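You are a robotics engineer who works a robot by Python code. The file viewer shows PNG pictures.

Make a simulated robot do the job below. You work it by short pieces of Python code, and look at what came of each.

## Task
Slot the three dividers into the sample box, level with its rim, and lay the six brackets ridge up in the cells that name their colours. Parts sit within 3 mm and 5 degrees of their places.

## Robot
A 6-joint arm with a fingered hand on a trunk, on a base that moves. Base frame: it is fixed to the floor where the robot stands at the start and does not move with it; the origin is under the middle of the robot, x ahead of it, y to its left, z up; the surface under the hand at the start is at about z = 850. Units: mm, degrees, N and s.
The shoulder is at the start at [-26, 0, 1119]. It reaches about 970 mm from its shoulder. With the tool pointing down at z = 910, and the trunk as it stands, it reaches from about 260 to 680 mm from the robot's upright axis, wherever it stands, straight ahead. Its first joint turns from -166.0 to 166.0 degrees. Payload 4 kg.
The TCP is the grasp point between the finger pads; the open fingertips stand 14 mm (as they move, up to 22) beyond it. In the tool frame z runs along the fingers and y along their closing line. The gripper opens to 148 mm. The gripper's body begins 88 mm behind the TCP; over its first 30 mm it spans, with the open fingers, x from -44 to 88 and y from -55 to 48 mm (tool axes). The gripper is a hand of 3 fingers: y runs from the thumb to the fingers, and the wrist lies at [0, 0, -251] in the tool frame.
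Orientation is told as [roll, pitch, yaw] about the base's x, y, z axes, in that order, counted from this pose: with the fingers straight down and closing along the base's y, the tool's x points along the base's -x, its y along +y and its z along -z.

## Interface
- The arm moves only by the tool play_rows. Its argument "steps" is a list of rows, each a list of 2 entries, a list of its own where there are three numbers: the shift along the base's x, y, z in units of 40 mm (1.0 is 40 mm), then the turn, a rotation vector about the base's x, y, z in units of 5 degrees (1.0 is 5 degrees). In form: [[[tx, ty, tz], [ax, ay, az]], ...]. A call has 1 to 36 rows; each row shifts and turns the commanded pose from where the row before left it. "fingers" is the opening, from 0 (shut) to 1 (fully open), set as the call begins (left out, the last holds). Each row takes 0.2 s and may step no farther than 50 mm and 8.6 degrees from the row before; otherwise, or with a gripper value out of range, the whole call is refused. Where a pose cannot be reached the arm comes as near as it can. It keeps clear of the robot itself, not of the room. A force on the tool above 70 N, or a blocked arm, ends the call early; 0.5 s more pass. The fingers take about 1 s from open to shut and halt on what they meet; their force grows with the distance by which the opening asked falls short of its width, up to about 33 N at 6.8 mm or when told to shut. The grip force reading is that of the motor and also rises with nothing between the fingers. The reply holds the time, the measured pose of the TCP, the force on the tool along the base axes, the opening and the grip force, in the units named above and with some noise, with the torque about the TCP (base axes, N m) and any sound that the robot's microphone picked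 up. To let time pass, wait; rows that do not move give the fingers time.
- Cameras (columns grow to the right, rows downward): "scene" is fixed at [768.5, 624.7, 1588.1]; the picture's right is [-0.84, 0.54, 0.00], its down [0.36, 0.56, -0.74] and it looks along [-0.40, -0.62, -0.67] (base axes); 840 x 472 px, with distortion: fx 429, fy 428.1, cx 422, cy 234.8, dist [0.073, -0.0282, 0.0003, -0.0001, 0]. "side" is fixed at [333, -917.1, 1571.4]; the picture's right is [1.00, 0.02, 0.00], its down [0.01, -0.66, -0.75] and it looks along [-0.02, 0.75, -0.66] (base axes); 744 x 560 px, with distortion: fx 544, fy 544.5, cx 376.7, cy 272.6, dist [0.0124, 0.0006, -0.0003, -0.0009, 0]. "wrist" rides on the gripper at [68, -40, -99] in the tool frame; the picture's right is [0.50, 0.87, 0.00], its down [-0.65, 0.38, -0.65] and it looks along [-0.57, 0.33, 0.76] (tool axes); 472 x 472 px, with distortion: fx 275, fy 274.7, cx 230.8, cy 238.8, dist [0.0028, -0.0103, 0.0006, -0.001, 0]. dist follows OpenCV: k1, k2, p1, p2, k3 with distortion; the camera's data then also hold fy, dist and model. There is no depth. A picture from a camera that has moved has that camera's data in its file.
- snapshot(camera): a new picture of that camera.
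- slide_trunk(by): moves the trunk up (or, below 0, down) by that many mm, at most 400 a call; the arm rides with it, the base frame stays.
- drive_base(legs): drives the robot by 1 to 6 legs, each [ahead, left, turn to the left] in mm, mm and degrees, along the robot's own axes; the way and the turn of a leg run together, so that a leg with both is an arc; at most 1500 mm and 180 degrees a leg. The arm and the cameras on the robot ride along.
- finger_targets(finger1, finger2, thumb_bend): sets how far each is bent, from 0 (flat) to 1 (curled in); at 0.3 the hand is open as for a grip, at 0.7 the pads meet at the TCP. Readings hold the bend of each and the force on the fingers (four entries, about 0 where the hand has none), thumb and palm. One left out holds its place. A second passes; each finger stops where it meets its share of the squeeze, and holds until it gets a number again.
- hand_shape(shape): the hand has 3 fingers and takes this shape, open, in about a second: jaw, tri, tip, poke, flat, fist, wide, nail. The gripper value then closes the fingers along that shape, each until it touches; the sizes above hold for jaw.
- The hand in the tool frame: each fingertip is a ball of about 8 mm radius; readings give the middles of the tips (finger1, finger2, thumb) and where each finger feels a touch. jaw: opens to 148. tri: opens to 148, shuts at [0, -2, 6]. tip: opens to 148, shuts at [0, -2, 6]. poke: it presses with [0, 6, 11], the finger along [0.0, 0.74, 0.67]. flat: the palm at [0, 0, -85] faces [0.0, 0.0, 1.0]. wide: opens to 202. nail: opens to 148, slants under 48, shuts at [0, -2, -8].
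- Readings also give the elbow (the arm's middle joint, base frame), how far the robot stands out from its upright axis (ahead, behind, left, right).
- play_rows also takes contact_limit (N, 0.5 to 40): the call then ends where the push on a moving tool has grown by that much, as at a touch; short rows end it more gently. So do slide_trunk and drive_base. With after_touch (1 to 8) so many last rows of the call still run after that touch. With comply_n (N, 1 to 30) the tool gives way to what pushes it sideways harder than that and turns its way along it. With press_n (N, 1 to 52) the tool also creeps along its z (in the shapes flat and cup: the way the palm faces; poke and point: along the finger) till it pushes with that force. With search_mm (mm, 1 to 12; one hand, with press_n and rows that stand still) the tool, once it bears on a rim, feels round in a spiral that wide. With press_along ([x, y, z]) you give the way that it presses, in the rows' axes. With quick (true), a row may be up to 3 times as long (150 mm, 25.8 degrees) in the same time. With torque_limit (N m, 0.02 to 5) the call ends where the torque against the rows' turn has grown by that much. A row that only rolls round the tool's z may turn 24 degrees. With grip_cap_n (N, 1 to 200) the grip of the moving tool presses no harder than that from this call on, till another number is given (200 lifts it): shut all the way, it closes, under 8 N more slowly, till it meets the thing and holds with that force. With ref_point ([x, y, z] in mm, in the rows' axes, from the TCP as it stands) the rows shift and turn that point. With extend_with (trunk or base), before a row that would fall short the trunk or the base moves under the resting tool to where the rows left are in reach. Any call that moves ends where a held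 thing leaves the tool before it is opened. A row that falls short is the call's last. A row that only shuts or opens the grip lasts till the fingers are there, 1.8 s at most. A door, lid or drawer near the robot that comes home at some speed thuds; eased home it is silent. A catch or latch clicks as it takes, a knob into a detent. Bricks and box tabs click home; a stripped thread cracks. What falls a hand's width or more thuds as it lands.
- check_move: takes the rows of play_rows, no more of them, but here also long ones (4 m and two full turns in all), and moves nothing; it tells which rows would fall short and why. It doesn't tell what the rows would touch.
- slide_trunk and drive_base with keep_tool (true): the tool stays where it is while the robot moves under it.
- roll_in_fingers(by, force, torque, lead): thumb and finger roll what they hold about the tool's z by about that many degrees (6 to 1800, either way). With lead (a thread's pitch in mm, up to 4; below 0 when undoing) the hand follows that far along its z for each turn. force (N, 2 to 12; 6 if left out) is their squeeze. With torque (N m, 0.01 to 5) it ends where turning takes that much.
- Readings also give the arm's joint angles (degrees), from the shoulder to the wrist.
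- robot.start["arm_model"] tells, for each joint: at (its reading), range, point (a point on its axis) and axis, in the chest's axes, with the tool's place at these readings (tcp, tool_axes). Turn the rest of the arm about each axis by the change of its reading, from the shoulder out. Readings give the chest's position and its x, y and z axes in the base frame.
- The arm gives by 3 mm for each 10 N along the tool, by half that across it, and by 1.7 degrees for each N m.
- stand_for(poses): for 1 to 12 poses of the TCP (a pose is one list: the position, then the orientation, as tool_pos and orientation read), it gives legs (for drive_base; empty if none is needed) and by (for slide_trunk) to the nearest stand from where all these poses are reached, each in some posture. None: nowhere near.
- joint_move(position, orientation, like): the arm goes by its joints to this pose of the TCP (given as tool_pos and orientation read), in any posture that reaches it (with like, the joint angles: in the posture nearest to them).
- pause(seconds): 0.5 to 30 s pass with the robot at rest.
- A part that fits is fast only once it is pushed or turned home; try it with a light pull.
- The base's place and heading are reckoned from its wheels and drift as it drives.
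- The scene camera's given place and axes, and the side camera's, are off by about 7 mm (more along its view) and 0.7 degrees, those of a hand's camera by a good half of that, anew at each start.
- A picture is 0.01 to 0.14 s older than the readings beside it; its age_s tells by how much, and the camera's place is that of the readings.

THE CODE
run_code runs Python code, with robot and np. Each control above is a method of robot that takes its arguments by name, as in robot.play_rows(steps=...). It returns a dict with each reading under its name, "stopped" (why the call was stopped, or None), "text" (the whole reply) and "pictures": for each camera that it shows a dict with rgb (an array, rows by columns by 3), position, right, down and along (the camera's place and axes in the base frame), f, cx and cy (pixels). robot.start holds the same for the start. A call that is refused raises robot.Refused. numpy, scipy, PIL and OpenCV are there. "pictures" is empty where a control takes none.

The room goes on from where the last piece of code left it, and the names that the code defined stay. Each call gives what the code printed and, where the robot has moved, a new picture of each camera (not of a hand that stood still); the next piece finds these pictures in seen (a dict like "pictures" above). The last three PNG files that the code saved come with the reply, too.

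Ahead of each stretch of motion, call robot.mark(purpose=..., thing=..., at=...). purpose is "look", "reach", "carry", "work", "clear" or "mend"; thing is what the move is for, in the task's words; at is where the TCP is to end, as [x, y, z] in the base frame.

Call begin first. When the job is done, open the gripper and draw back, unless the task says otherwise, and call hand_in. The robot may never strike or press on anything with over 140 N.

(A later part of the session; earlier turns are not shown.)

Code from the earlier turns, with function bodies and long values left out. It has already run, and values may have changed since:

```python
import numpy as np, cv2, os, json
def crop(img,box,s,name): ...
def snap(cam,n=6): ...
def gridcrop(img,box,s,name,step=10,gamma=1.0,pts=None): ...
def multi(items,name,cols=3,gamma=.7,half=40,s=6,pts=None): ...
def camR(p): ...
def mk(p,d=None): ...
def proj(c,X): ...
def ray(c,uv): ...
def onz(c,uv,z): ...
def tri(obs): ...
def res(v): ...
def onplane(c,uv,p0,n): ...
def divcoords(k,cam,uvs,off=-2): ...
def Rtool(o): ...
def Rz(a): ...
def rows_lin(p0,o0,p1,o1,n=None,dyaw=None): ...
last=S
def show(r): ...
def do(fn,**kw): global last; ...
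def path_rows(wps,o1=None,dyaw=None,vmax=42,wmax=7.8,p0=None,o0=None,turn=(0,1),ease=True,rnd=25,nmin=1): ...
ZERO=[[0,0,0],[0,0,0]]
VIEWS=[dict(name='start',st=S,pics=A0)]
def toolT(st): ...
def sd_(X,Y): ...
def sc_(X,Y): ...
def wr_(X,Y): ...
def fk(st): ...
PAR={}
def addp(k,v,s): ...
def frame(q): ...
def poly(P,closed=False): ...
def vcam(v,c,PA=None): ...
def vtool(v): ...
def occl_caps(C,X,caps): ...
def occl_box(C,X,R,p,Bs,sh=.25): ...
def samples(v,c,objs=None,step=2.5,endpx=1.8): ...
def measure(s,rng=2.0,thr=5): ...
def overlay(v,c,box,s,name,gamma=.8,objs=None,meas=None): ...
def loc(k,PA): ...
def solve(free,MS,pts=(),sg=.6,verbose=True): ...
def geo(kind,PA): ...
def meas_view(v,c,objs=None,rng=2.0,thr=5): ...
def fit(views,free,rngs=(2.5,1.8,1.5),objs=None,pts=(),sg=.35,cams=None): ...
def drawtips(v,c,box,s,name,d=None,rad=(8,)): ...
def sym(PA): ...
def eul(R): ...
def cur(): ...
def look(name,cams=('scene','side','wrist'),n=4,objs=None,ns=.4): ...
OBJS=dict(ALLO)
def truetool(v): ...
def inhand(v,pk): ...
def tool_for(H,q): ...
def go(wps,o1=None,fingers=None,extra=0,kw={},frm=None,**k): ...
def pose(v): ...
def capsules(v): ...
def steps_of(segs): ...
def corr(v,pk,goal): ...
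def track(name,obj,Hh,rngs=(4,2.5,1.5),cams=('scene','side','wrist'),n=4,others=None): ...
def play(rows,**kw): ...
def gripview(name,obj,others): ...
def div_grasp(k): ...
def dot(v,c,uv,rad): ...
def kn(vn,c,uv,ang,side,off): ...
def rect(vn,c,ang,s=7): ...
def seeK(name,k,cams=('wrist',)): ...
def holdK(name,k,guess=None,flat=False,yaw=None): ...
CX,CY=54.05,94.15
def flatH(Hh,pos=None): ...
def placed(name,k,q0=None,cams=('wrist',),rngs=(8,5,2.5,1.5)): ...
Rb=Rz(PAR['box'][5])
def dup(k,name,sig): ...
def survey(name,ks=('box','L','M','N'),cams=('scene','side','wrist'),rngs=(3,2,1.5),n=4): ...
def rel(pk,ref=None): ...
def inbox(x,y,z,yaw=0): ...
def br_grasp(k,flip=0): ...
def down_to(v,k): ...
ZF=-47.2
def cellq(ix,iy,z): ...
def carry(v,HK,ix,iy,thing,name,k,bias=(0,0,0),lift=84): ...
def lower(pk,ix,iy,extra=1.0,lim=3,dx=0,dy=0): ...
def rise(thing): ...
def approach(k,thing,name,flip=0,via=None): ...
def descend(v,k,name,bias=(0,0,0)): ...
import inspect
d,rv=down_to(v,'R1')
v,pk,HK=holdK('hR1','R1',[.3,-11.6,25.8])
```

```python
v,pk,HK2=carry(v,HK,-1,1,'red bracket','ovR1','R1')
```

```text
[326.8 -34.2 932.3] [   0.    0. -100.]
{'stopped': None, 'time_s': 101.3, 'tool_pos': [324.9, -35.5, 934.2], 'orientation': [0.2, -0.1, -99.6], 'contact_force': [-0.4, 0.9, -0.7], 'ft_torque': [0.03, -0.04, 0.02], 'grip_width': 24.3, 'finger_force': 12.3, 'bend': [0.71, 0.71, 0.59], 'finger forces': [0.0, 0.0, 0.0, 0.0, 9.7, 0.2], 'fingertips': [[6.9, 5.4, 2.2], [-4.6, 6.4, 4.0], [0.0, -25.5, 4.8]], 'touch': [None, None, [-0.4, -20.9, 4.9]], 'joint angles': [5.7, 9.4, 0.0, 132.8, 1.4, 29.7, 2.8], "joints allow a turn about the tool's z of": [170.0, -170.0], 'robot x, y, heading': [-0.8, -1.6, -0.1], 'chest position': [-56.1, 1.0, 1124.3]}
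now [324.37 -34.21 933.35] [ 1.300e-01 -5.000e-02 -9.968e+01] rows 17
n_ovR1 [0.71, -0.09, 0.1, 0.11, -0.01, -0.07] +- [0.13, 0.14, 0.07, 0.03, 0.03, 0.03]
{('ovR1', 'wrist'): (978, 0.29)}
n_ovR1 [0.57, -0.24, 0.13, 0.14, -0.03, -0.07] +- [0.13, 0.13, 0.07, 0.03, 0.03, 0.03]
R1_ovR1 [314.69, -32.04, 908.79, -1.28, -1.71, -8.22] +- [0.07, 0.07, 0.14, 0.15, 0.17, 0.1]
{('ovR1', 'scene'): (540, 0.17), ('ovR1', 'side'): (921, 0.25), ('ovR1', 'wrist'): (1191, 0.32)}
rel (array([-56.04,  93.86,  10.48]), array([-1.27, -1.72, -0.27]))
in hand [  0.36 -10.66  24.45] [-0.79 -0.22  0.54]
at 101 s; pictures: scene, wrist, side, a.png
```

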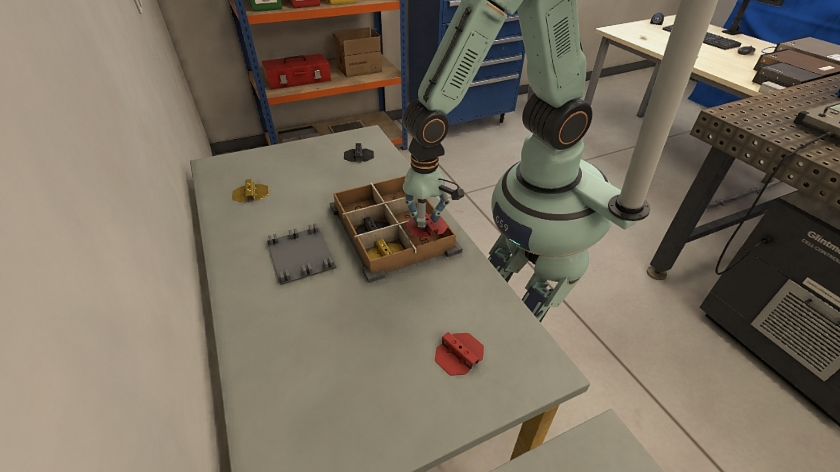

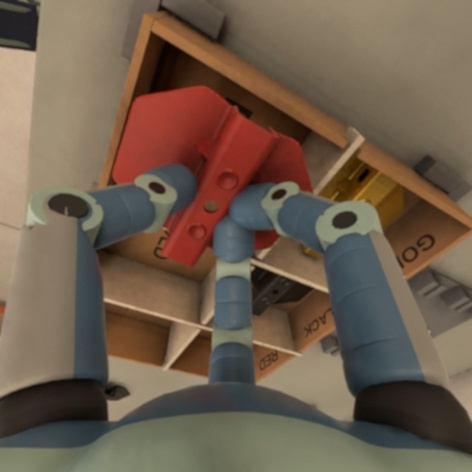

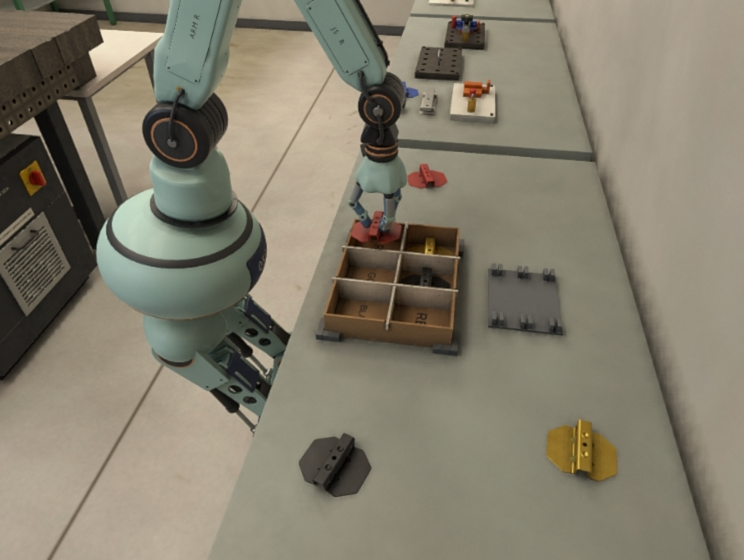

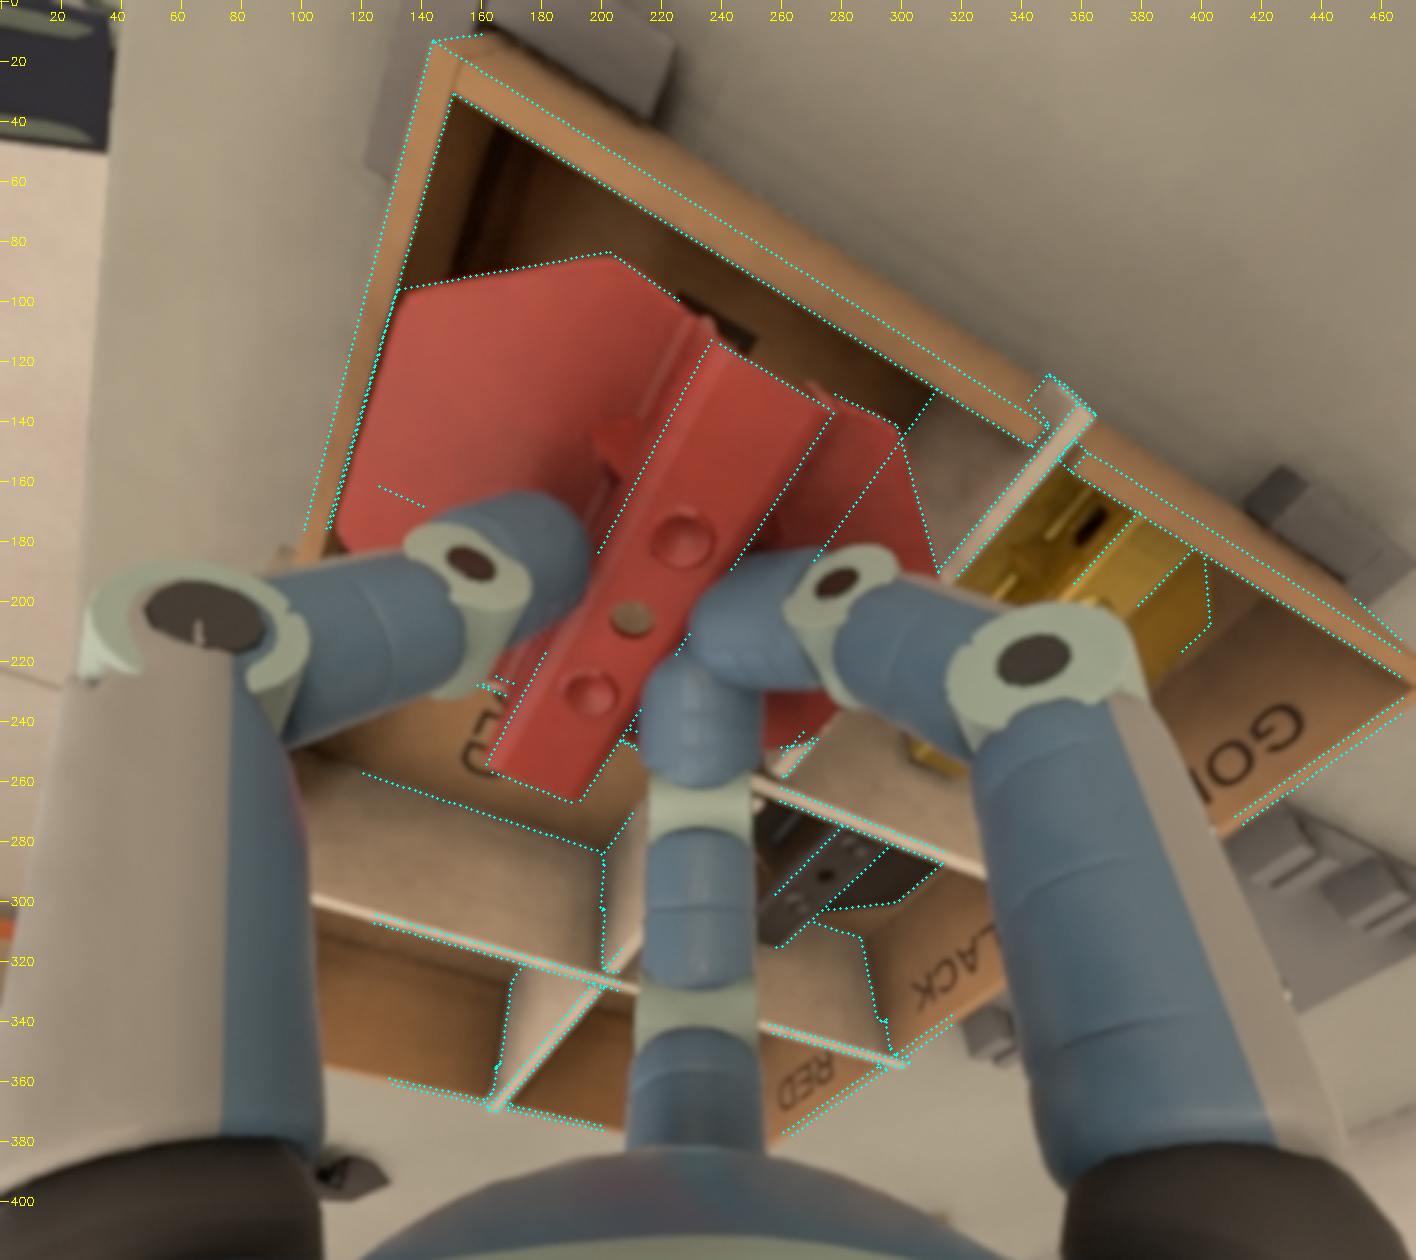

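```python
r=lower(pk,-1,1,dx=1.0)
v,pk,HK3=track('dnR1','R1',flatH(HK2),rngs=(6,4,2.5,1.5),cams=('wrist',),others=['box','L','M','N'])
overlay(v,'wrist',(0,0,472,420),3,'a.png')
```

```text
lower [  3.    -0.13 -58.68] 0.27
{'stopped': "stopped in row 13: the force on the tool changed by as much as was asked; the commanded pose now lies on the row's line, as far along as the tool got", 'time_s': 104.7, 'tool_pos': [330.5, -36.6, 876.8], 'orientation': [0.1, -0.1, -99.6], 'contact_force': [0.3, -0.6, -0.4], 'ft_torque': [0.01, 0.02, -0.02], 'grip_width': 24.9, 'finger_force': 11.6, 'bend': [0.71, 0.71, 0.59], 'finger forces': [0.1, 0.0, 0.1, 0.1, 10.4, 0.0], 'fingertips': [[6.8, 5.3, 3.3], [-3.4, 4.6, 3.8], [0.0, -25.5, 4.8]], 'touch': [None, None, [0.8, -20.5, 4.4]], 'joint angles': [5.6, 18.6, 0.0, 133.0, 1.8, 20.5, 2.4], "joints allow a turn about the tool's z of": [170.0, -170.0], 'robot x, y, heading': [-0.8, -1.6, -0.1], 'chest position': [-56.3, 1.0, 1124.2], 'stopped in row 13': "the force on the tool changed by as much as was asked; the commanded pose now lies on the row's line, as far along as the tool got"}
now [329.91 -34.33 876.62] [ 6.000e-02 -1.500e-01 -9.961e+01] rows 13
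n_dnR1 [-0.06, 0.25, 0.74, 0.05, 0.13, -0.04] +- [0.09, 0.08, 0.04, 0.03, 0.03, 0.03]
{('dnR1', 'wrist'): (732, 0.26)}
n_dnR1 [0.02, 0.21, 0.76, 0.07, 0.18, 0.0] +- [0.09, 0.08, 0.04, 0.03, 0.03, 0.03]
R1_dnR1 [319.86, -34.14, 850.72, -0.23, -0.08, -8.3] +- [0.1, 0.15, 0.33, 0.66, 0.36, 0.21]
{('dnR1', 'wrist'): (919, 0.27)}
rel (array([-50.62,  92.5 , -47.59]), array([-0.23, -0.09, -0.35]))
in hand [ -0.53 -10.    25.57] [-0.11  0.05  0.04]
at 105 s; pictures: scene, wrist, side, a.png
```

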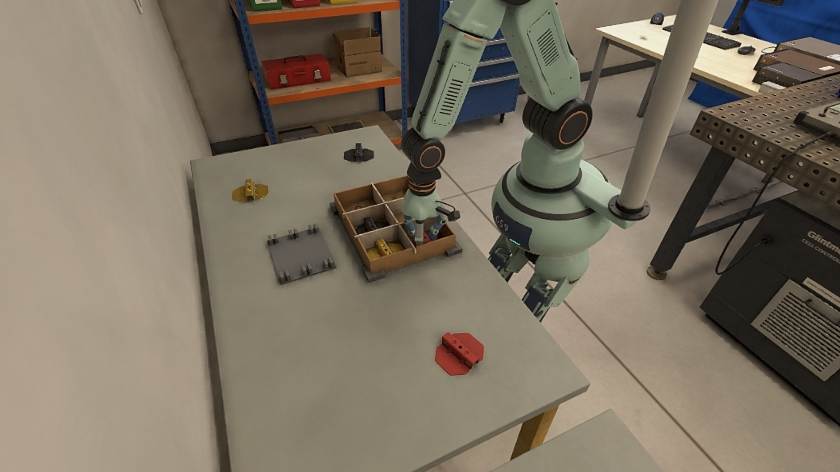

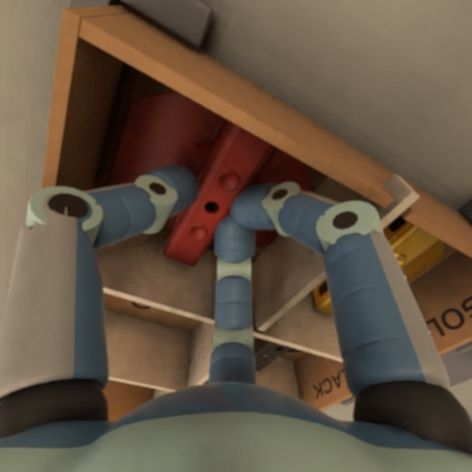

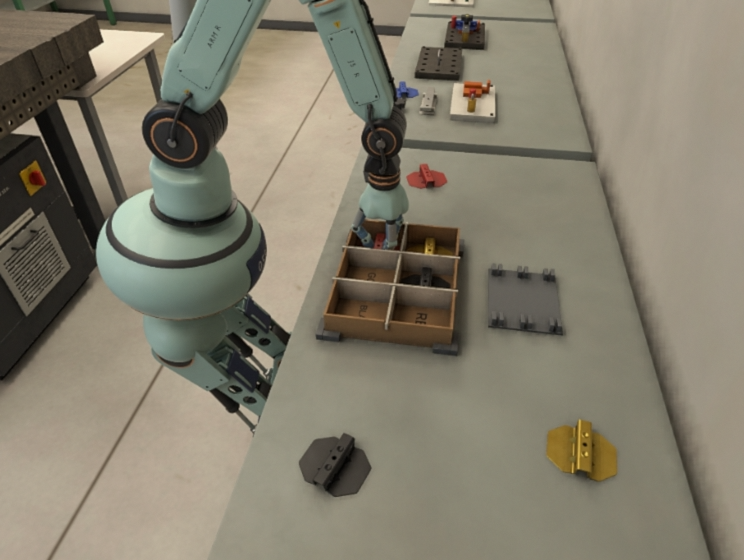

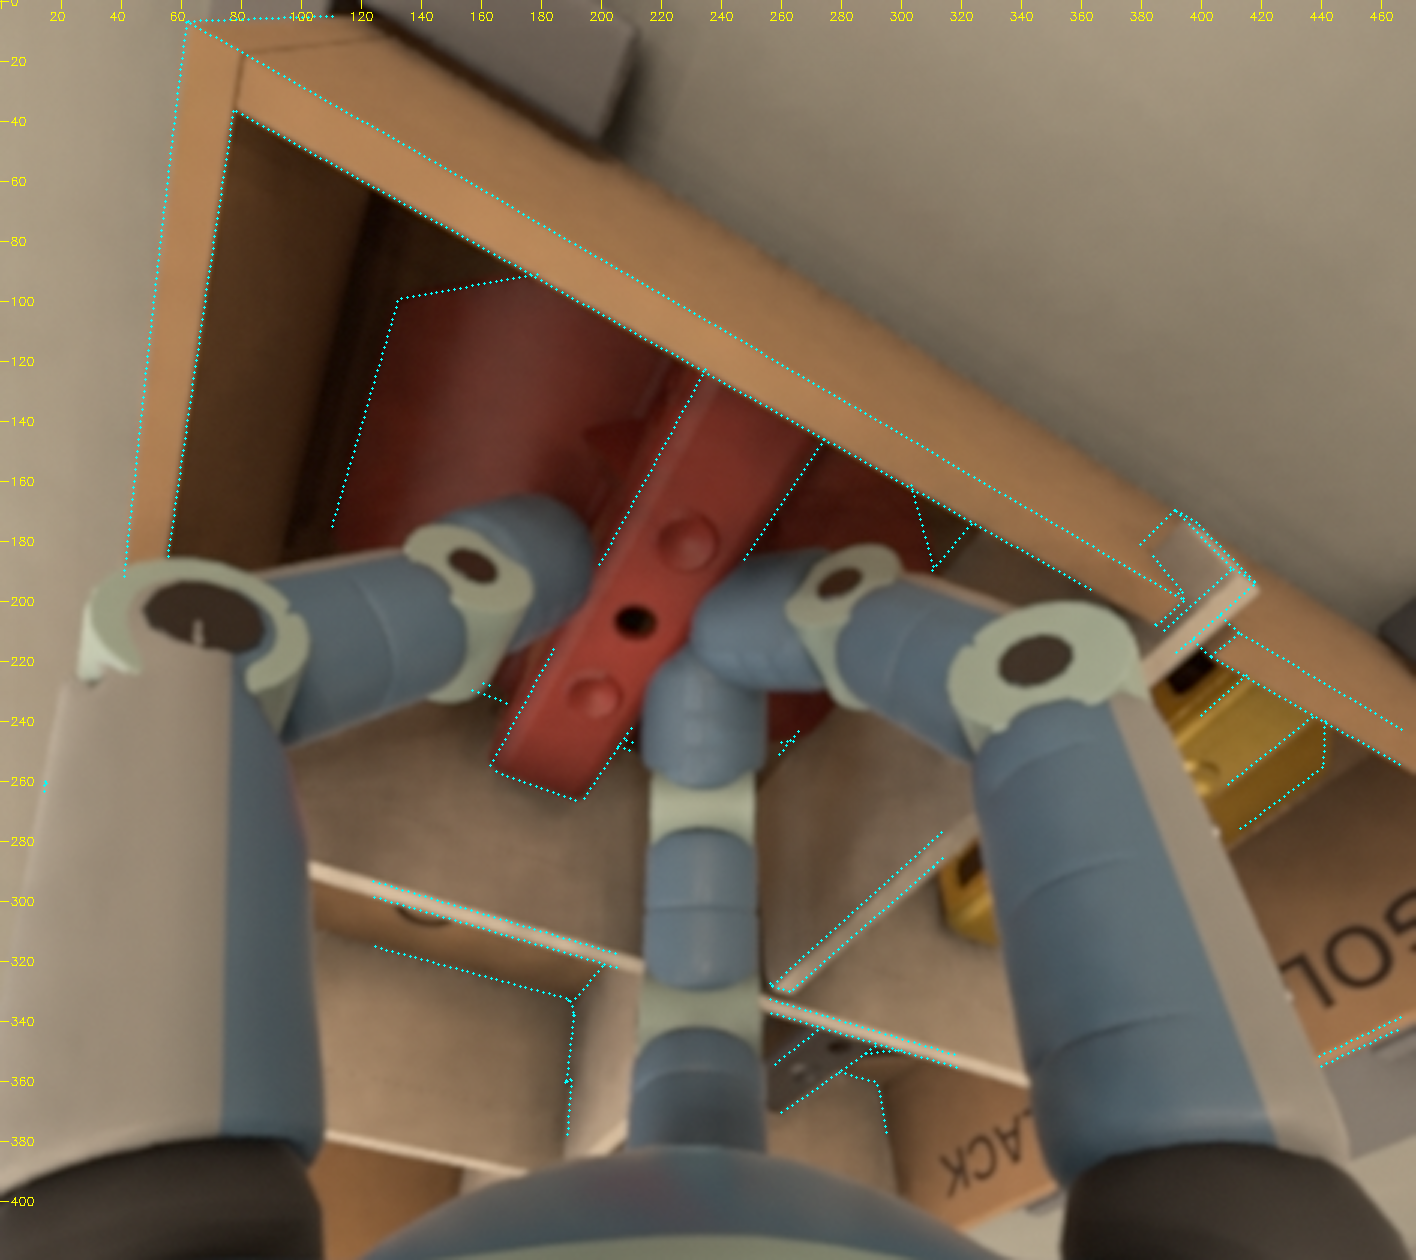

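```python
r=play(steps_of([(Rb@np.array([-2.6,1.5,0.3]),[0,0,0.2],1)])+[ZERO])
v,pk,HK3=track('dnR1b','R1',flatH(HK2),rngs=(6,4,2.5,1.5),cams=('wrist',),others=['box','L','M','N'])
```

```text
{'stopped': None, 'time_s': 105.2, 'tool_pos': [328.8, -32.9, 877.8], 'orientation': [0.2, -0.2, -99.6], 'contact_force': [0.6, 0.3, 0.0], 'ft_torque': [0.01, -0.02, 0.04], 'grip_width': 24.9, 'finger_force': 12.3, 'bend': [0.71, 0.71, 0.59], 'finger forces': [0.1, 0.0, 0.0, 0.1, 10.3, 0.0], 'fingertips': [[6.8, 5.3, 3.3], [-3.4, 4.6, 3.8], [0.0, -25.5, 4.8]], 'touch': [None, None, [-0.2, -21.5, 5.0]], 'joint angles': [5.2, 18.2, 0.0, 133.4, 1.6, 20.3, 2.9], "joints allow a turn about the tool's z of": [170.0, -170.0], 'robot x, y, heading': [-0.8, -1.6, -0.1], 'chest position': [-56.4, 1.1, 1124.2]}
now [327.47 -31.65 876.62] [ 5.000e-02 -1.600e-01 -9.963e+01] rows 2
n_dnR1b [0.27, 1.11, 0.56, 0.06, 0.08, 0.0] +- [0.09, 0.08, 0.04, 0.04, 0.04, 0.03]
{('dnR1b', 'wrist'): (709, 0.26)}
n_dnR1b [0.32, 1.08, 0.57, 0.08, 0.1, 0.03] +- [0.09, 0.08, 0.04, 0.03, 0.03, 0.03]
R1_dnR1b [318.46, -30.5, 852.42, -1.15, -1.25, -8.24] +- [0.12, 0.15, 0.35, 0.71, 0.42, 0.22]
{('dnR1b', 'wrist'): (868, 0.26)}
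rel (array([-52.51,  95.92, -45.89]), array([-1.15, -1.25, -0.29]))
in hand [ 0.85 -9.81 24.59] [-1.27 -0.84  0.04]
at 105 s; pictures: scene, wrist, side
```

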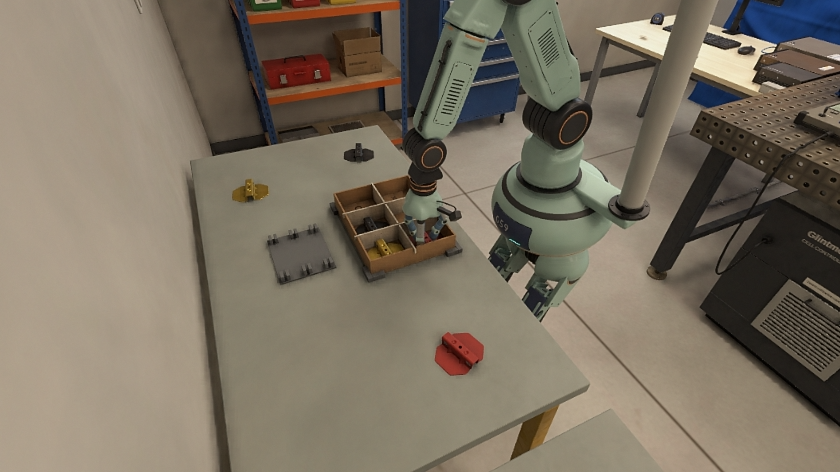

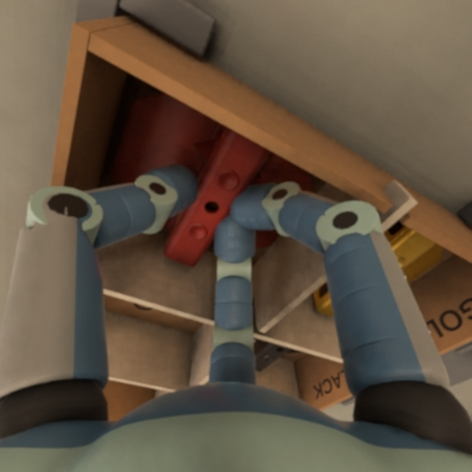

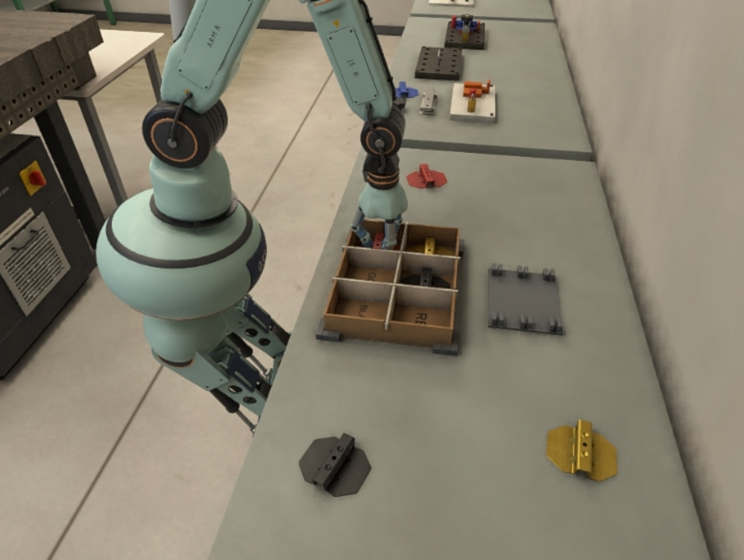

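```python
robot.mark(purpose='clear',thing='red bracket',at=(np.array(last['tool_pos'])+[0,0,50]).tolist())
r=do(robot.finger_targets,finger1=.672,finger2=.672,thumb_bend=.575)
v,pk=placed('relR1','R1',inbox(-CX,CY,ZF,0),rngs=(6,4,2.5,1.5))
overlay(v,'wrist',(0,0,472,420),3,'a.png')
```

```text
{'stopped': None, 'time_s': 106.3, 'tool_pos': [328.4, -32.7, 877.5], 'orientation': [0.2, -0.1, -99.6], 'contact_force': [-0.5, 0.0, -0.6], 'mean force': [-0.05, -0.02, -0.47], 'ft_torque': [0.01, 0.03, 0.04], 'grip_width': 25.5, 'finger_force': 0.0, 'bend': [0.67, 0.67, 0.57], 'finger forces': [0.0, 0.1, 0.0, 0.0, 0.0, 0.0], 'fingertips': [[12.4, 6.8, 5.9], [-11.7, 6.9, 6.1], [-0.8, -31.9, 6.0]], 'joint angles': [5.2, 18.2, 0.0, 133.5, 1.6, 20.2, 2.9], 'robot x, y, heading': [-0.8, -1.6, -0.1], 'chest position': [-56.3, 1.0, 1124.2]}
n_relR1 [0.21, 0.86, 0.3, 0.06, 0.07, 0.0] +- [0.1, 0.12, 0.06, 0.04, 0.04, 0.03]
{('relR1', 'wrist'): (682, 0.28)}
R1_relR1 [315.4, -30.97, 850.88, 0.31, -0.05, -9.76] +- [0.15, 0.16, 0.33, 0.6, 0.43, 0.26]
{('relR1', 'wrist'): (129, 0.16)}
in box (array([-55.48,  95.03, -47.43]), array([ 0.31, -0.06, -1.81])) in hand [ -0.57 -12.1   25.86]
at 106 s; pictures: scene, wrist, side, a.png
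```

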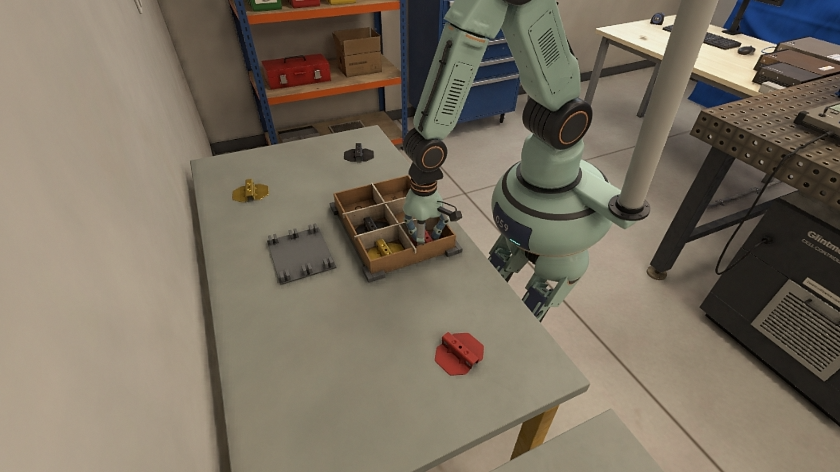

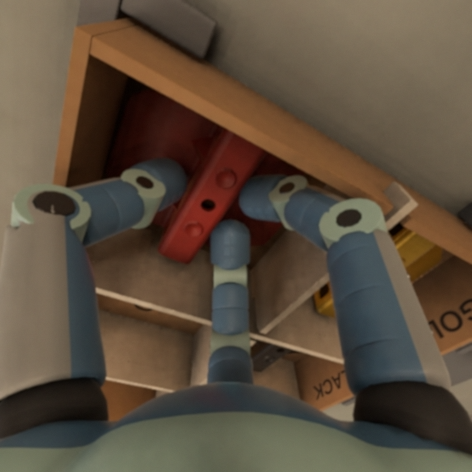

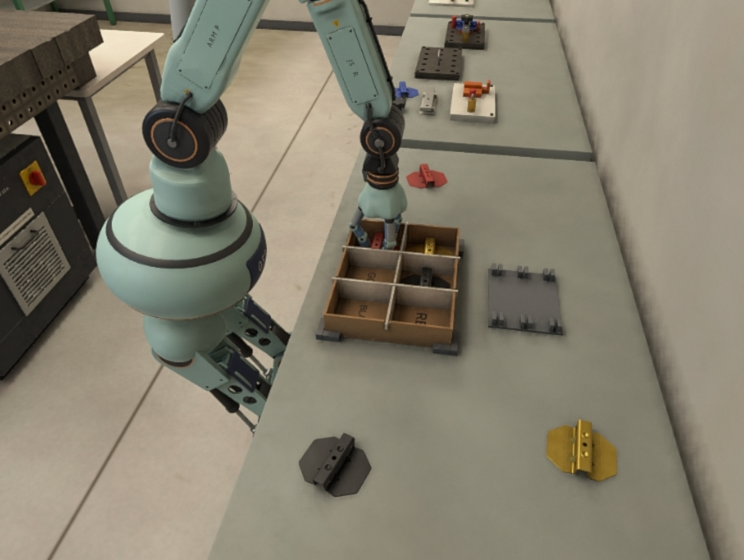

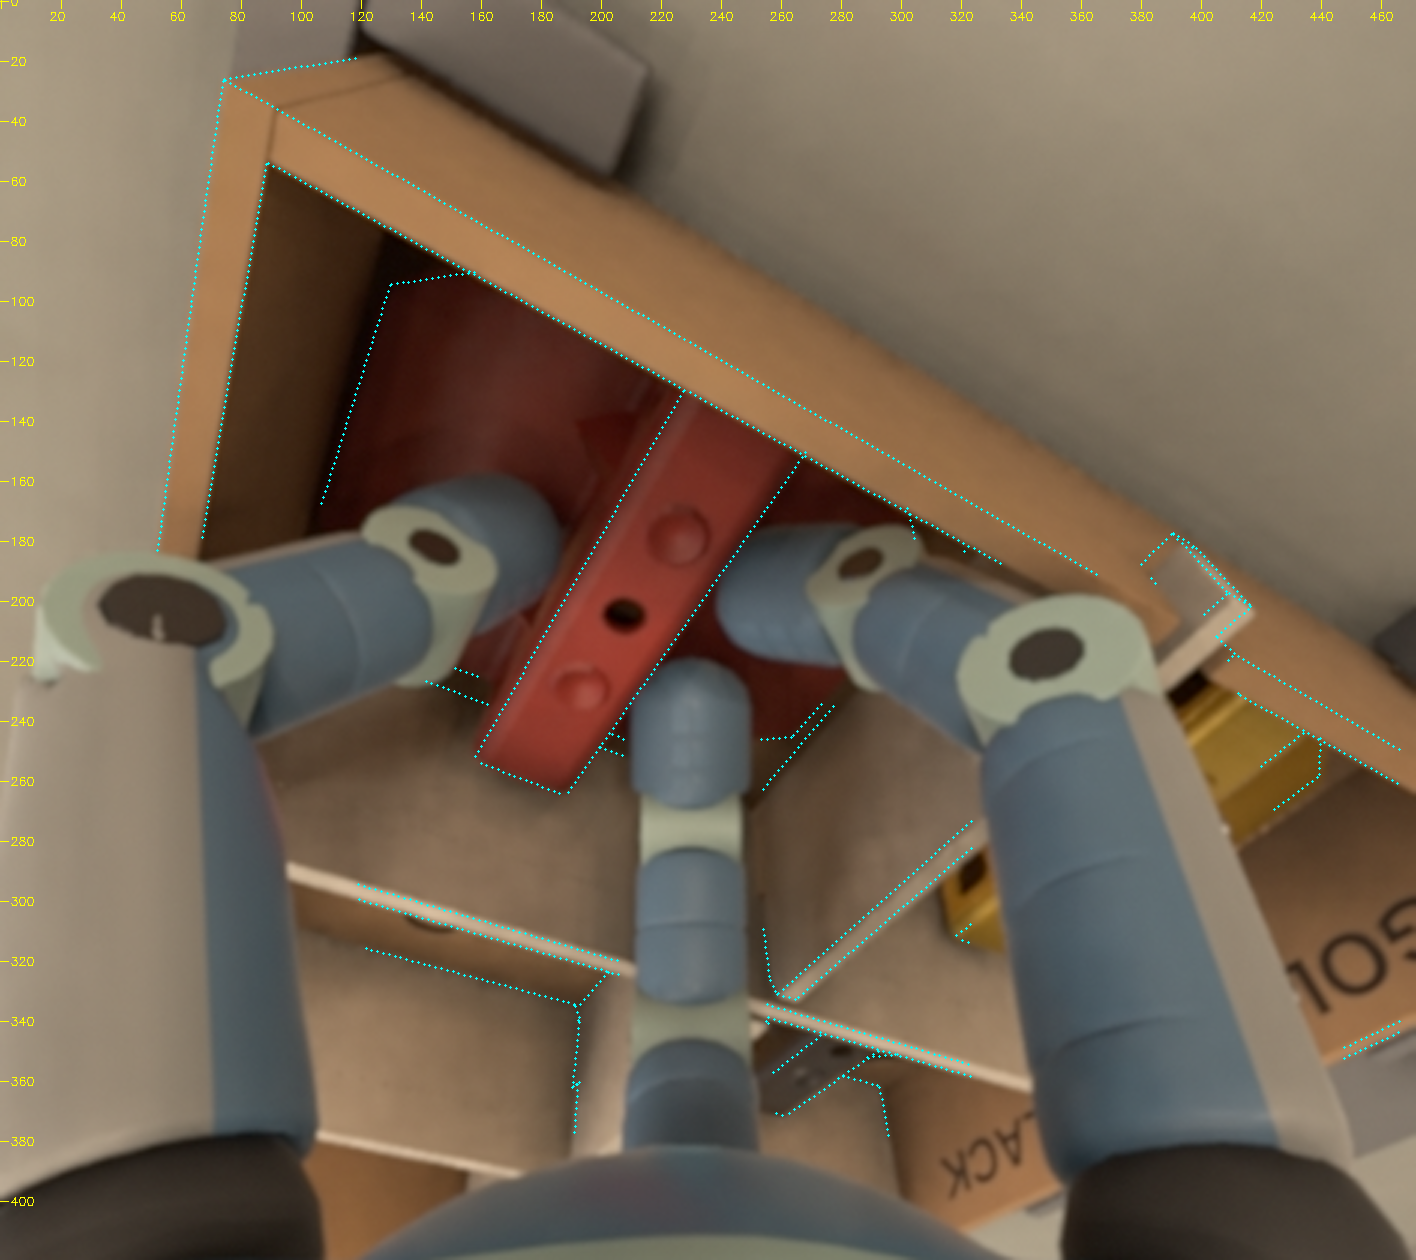

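```python
r=rise('red bracket')
v,pk=placed('upR1','R1',cams=('wrist','scene','side'),rngs=(4,2.5,1.5))
overlay(v,'wrist',(0,0,472,420),3,'a.png')
```

```text
{'stopped': None, 'time_s': 107.2, 'tool_pos': [326.2, -34.2, 928.7], 'orientation': [0.3, -0.1, -99.6], 'contact_force': [0.0, 0.1, -1.4], 'ft_torque': [0.0, -0.01, -0.02], 'grip_width': 25.4, 'finger_force': 0.2, 'bend': [0.67, 0.67, 0.57], 'finger forces': [0.1, 0.0, 0.0, 0.0, 0.1, 0.0], 'fingertips': [[12.4, 6.8, 5.9], [-11.7, 6.9, 6.1], [-0.8, -31.9, 6.0]], 'joint angles': [5.6, 10.4, 0.0, 132.8, 1.3, 28.7, 3.0], "joints allow a turn about the tool's z of": [170.0, -170.0], 'robot x, y, heading': [-0.8, -1.6, -0.1], 'chest position': [-56.5, 1.0, 1124.2]}
now [327.11 -32.76 928.4 ] [  0.26  -0.1  -99.74] rows 3
n_upR1 [-0.86, 0.1, 0.71, 0.06, 0.0, 0.06] +- [0.11, 0.12, 0.06, 0.03, 0.03, 0.02]
{('upR1', 'wrist'): (950, 0.19)}
R1_upR1 [314.82, -28.81, 853.48, -0.31, 1.5, -10.05] +- [0.1, 0.2, 0.28, 0.6, 0.31, 0.24]
{('upR1', 'wrist'): (147, 0.21), ('upR1', 'scene'): (14, 0.26), ('upR1', 'side'): (20, 0.36)}
in box (array([-56.35,  97.08, -44.83]), array([-0.31,  1.49, -2.1 ])) in hand [  3.04 -12.67  74.47]
at 107 s; pictures: scene, wrist, side, a.png
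```

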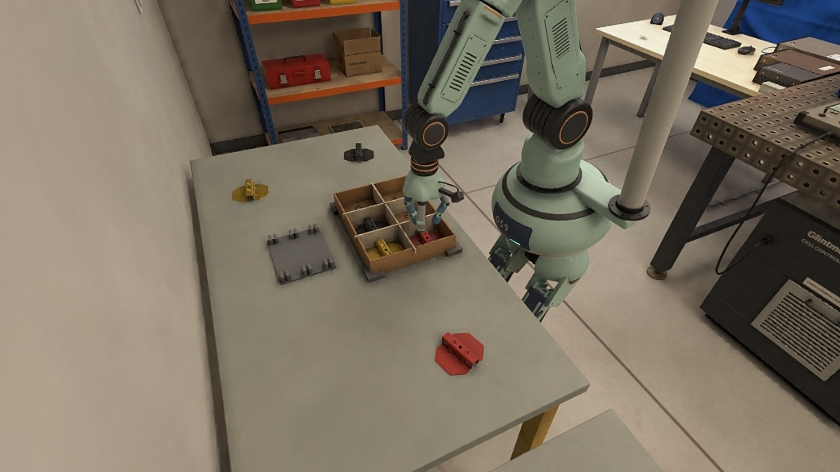

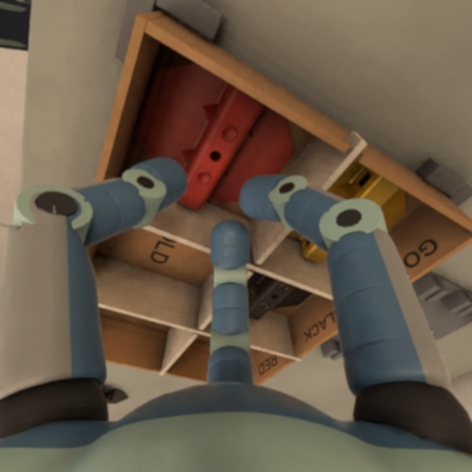

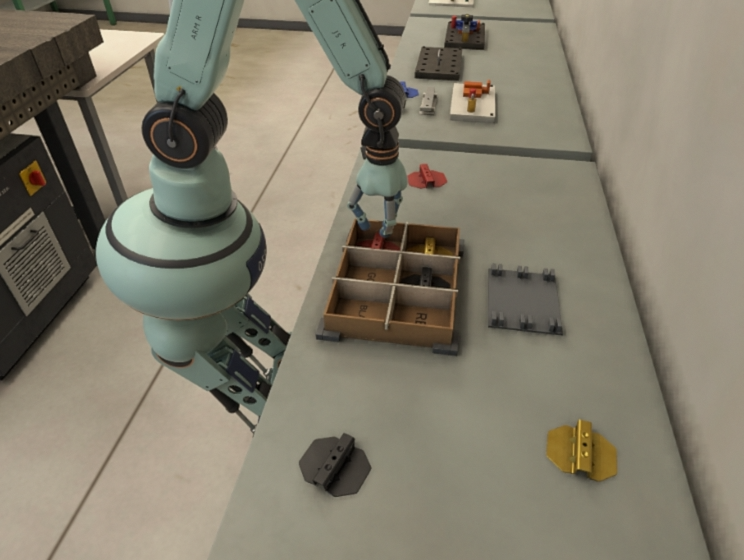

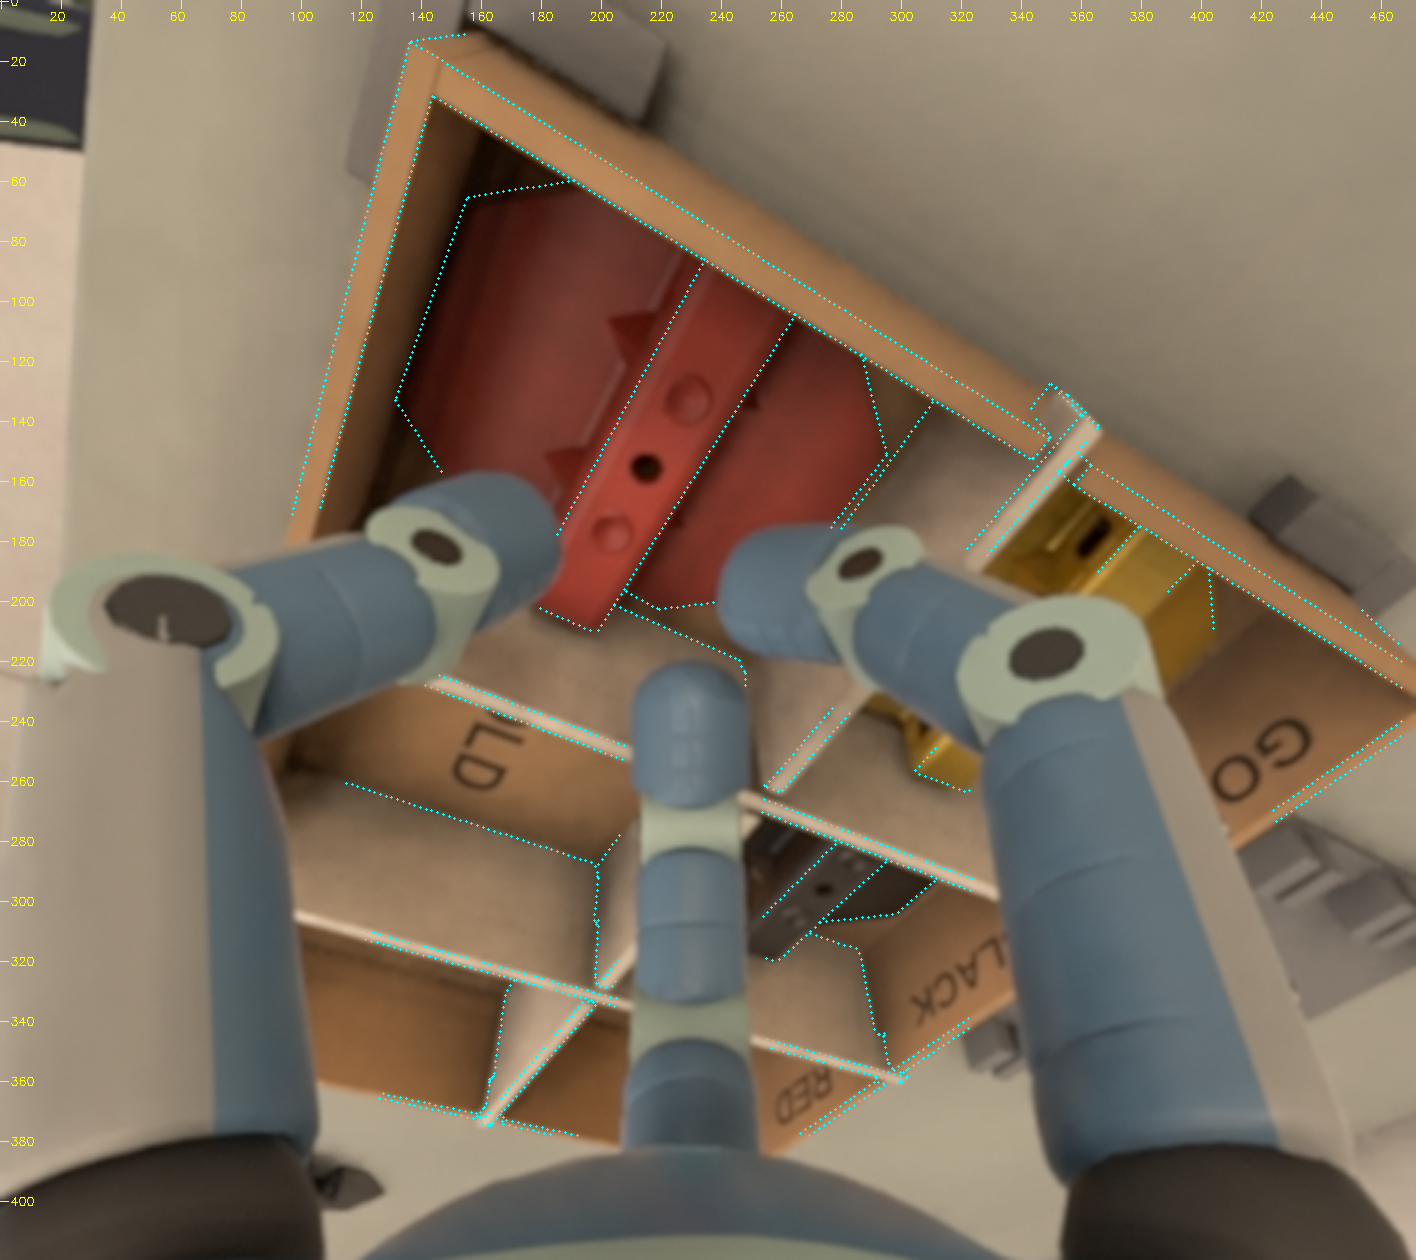

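```python
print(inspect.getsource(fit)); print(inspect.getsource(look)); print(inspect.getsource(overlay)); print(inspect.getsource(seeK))
print(ZF, [ (k,rel(OBJS[k])) for k in ['G1','K2']])
def flatfit(vs,k,name,q0,z=None,rngs=(3,2,1.5),cams=None):
    pk=k+'_'+name; q=q0.copy(); q[3:5]=0
    if z is not None: q[2]=PAR[OBJS['box']][2]+z
    addp(pk,q,[5,5,.02,.02,.02,4]); OBJS[k]=pk
    for v_ in vs: v_['objs'][k]=pk
    fit(vs,[pk],rngs=rngs,objs=[k],**({} if cams is None else {'cams':cams})); print('in box',rel(pk)); return pk
print(type(v['objs']))
```

```text
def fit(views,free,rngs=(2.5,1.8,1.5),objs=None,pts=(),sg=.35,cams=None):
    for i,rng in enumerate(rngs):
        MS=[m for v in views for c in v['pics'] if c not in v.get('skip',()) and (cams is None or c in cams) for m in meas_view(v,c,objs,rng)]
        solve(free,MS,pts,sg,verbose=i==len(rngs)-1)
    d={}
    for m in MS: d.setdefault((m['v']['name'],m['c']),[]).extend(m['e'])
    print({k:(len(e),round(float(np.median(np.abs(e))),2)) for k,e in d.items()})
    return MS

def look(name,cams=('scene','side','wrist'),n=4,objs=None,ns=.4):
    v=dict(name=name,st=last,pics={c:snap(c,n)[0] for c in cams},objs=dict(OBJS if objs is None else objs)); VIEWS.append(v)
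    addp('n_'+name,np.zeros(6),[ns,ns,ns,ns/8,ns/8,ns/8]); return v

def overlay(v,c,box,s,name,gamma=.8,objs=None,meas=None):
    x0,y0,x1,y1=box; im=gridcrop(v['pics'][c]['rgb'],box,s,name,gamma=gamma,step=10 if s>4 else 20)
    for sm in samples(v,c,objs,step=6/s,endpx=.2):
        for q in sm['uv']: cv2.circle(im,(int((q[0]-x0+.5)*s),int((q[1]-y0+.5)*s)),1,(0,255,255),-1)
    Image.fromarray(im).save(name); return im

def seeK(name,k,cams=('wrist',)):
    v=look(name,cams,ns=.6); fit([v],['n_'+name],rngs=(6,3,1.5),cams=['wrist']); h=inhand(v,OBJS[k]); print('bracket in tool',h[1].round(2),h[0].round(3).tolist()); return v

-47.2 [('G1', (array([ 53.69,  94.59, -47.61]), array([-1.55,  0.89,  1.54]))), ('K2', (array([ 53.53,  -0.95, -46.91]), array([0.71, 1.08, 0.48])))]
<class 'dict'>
at 107 s; pictures: none, as the robot has not moved
```

```python
vr=[x for x in VIEWS if x['name']=='relR1'][0]
q0=inbox(-55.4,95,ZF,-1.8)
flatfit([vr],'R1','f1',q0,ZF)
flatfit([v],'R1','f2',q0,ZF,cams=['wrist'])
flatfit([v],'R1','f3',q0,ZF,cams=['scene','side'])
flatfit([v,vr],'R1','f4',q0,ZF)
overlay(v,'wrist',(110,40,330,240),6,'a.png',gamma=.5)
gridcrop(v['pics']['wrist']['rgb'],(110,40,330,240),6,'b.png',gamma=.5,step=10);
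```

```text
R1_f1 [315.43, -30.42, 851.11, -0.0, -0.0, -9.81] +- [0.07, 0.11, 0.02, 0.02, 0.02, 0.24]
{('relR1', 'wrist'): (127, 0.21)}
in box (array([-55.52,  95.57, -47.2 ]), array([ 0.  , -0.01, -1.86]))
R1_f2 [315.56, -30.43, 851.11, 0.0, 0.0, -9.8] +- [0.07, 0.14, 0.02, 0.02, 0.02, 0.22]
{('upR1', 'wrist'): (174, 0.27)}
in box (array([-55.4 ,  95.59, -47.2 ]), array([ 0.  , -0.01, -1.85]))
R1_f3 [314.02, -29.59, 851.11, -0.0, -0.0, -9.86] +- [0.3, 1.26, 0.02, 0.02, 0.02, 0.77]
{('upR1', 'scene'): (14, 0.23), ('upR1', 'side'): (21, 0.24)}
in box (array([-57.04,  96.2 , -47.2 ]), array([ 0.  , -0.01, -1.91]))
R1_f4 [315.46, -30.41, 851.11, 0.0, -0.0, -9.83] +- [0.05, 0.08, 0.02, 0.02, 0.02, 0.16]
{('upR1', 'wrist'): (173, 0.31), ('upR1', 'scene'): (17, 0.4), ('upR1', 'side'): (23, 0.69), ('relR1', 'wrist'): (128, 0.22)}
in box (array([-55.5 ,  95.59, -47.2 ]), array([ 0.  , -0.01, -1.88]))
at 107 s; pictures: a.png, b.png
```

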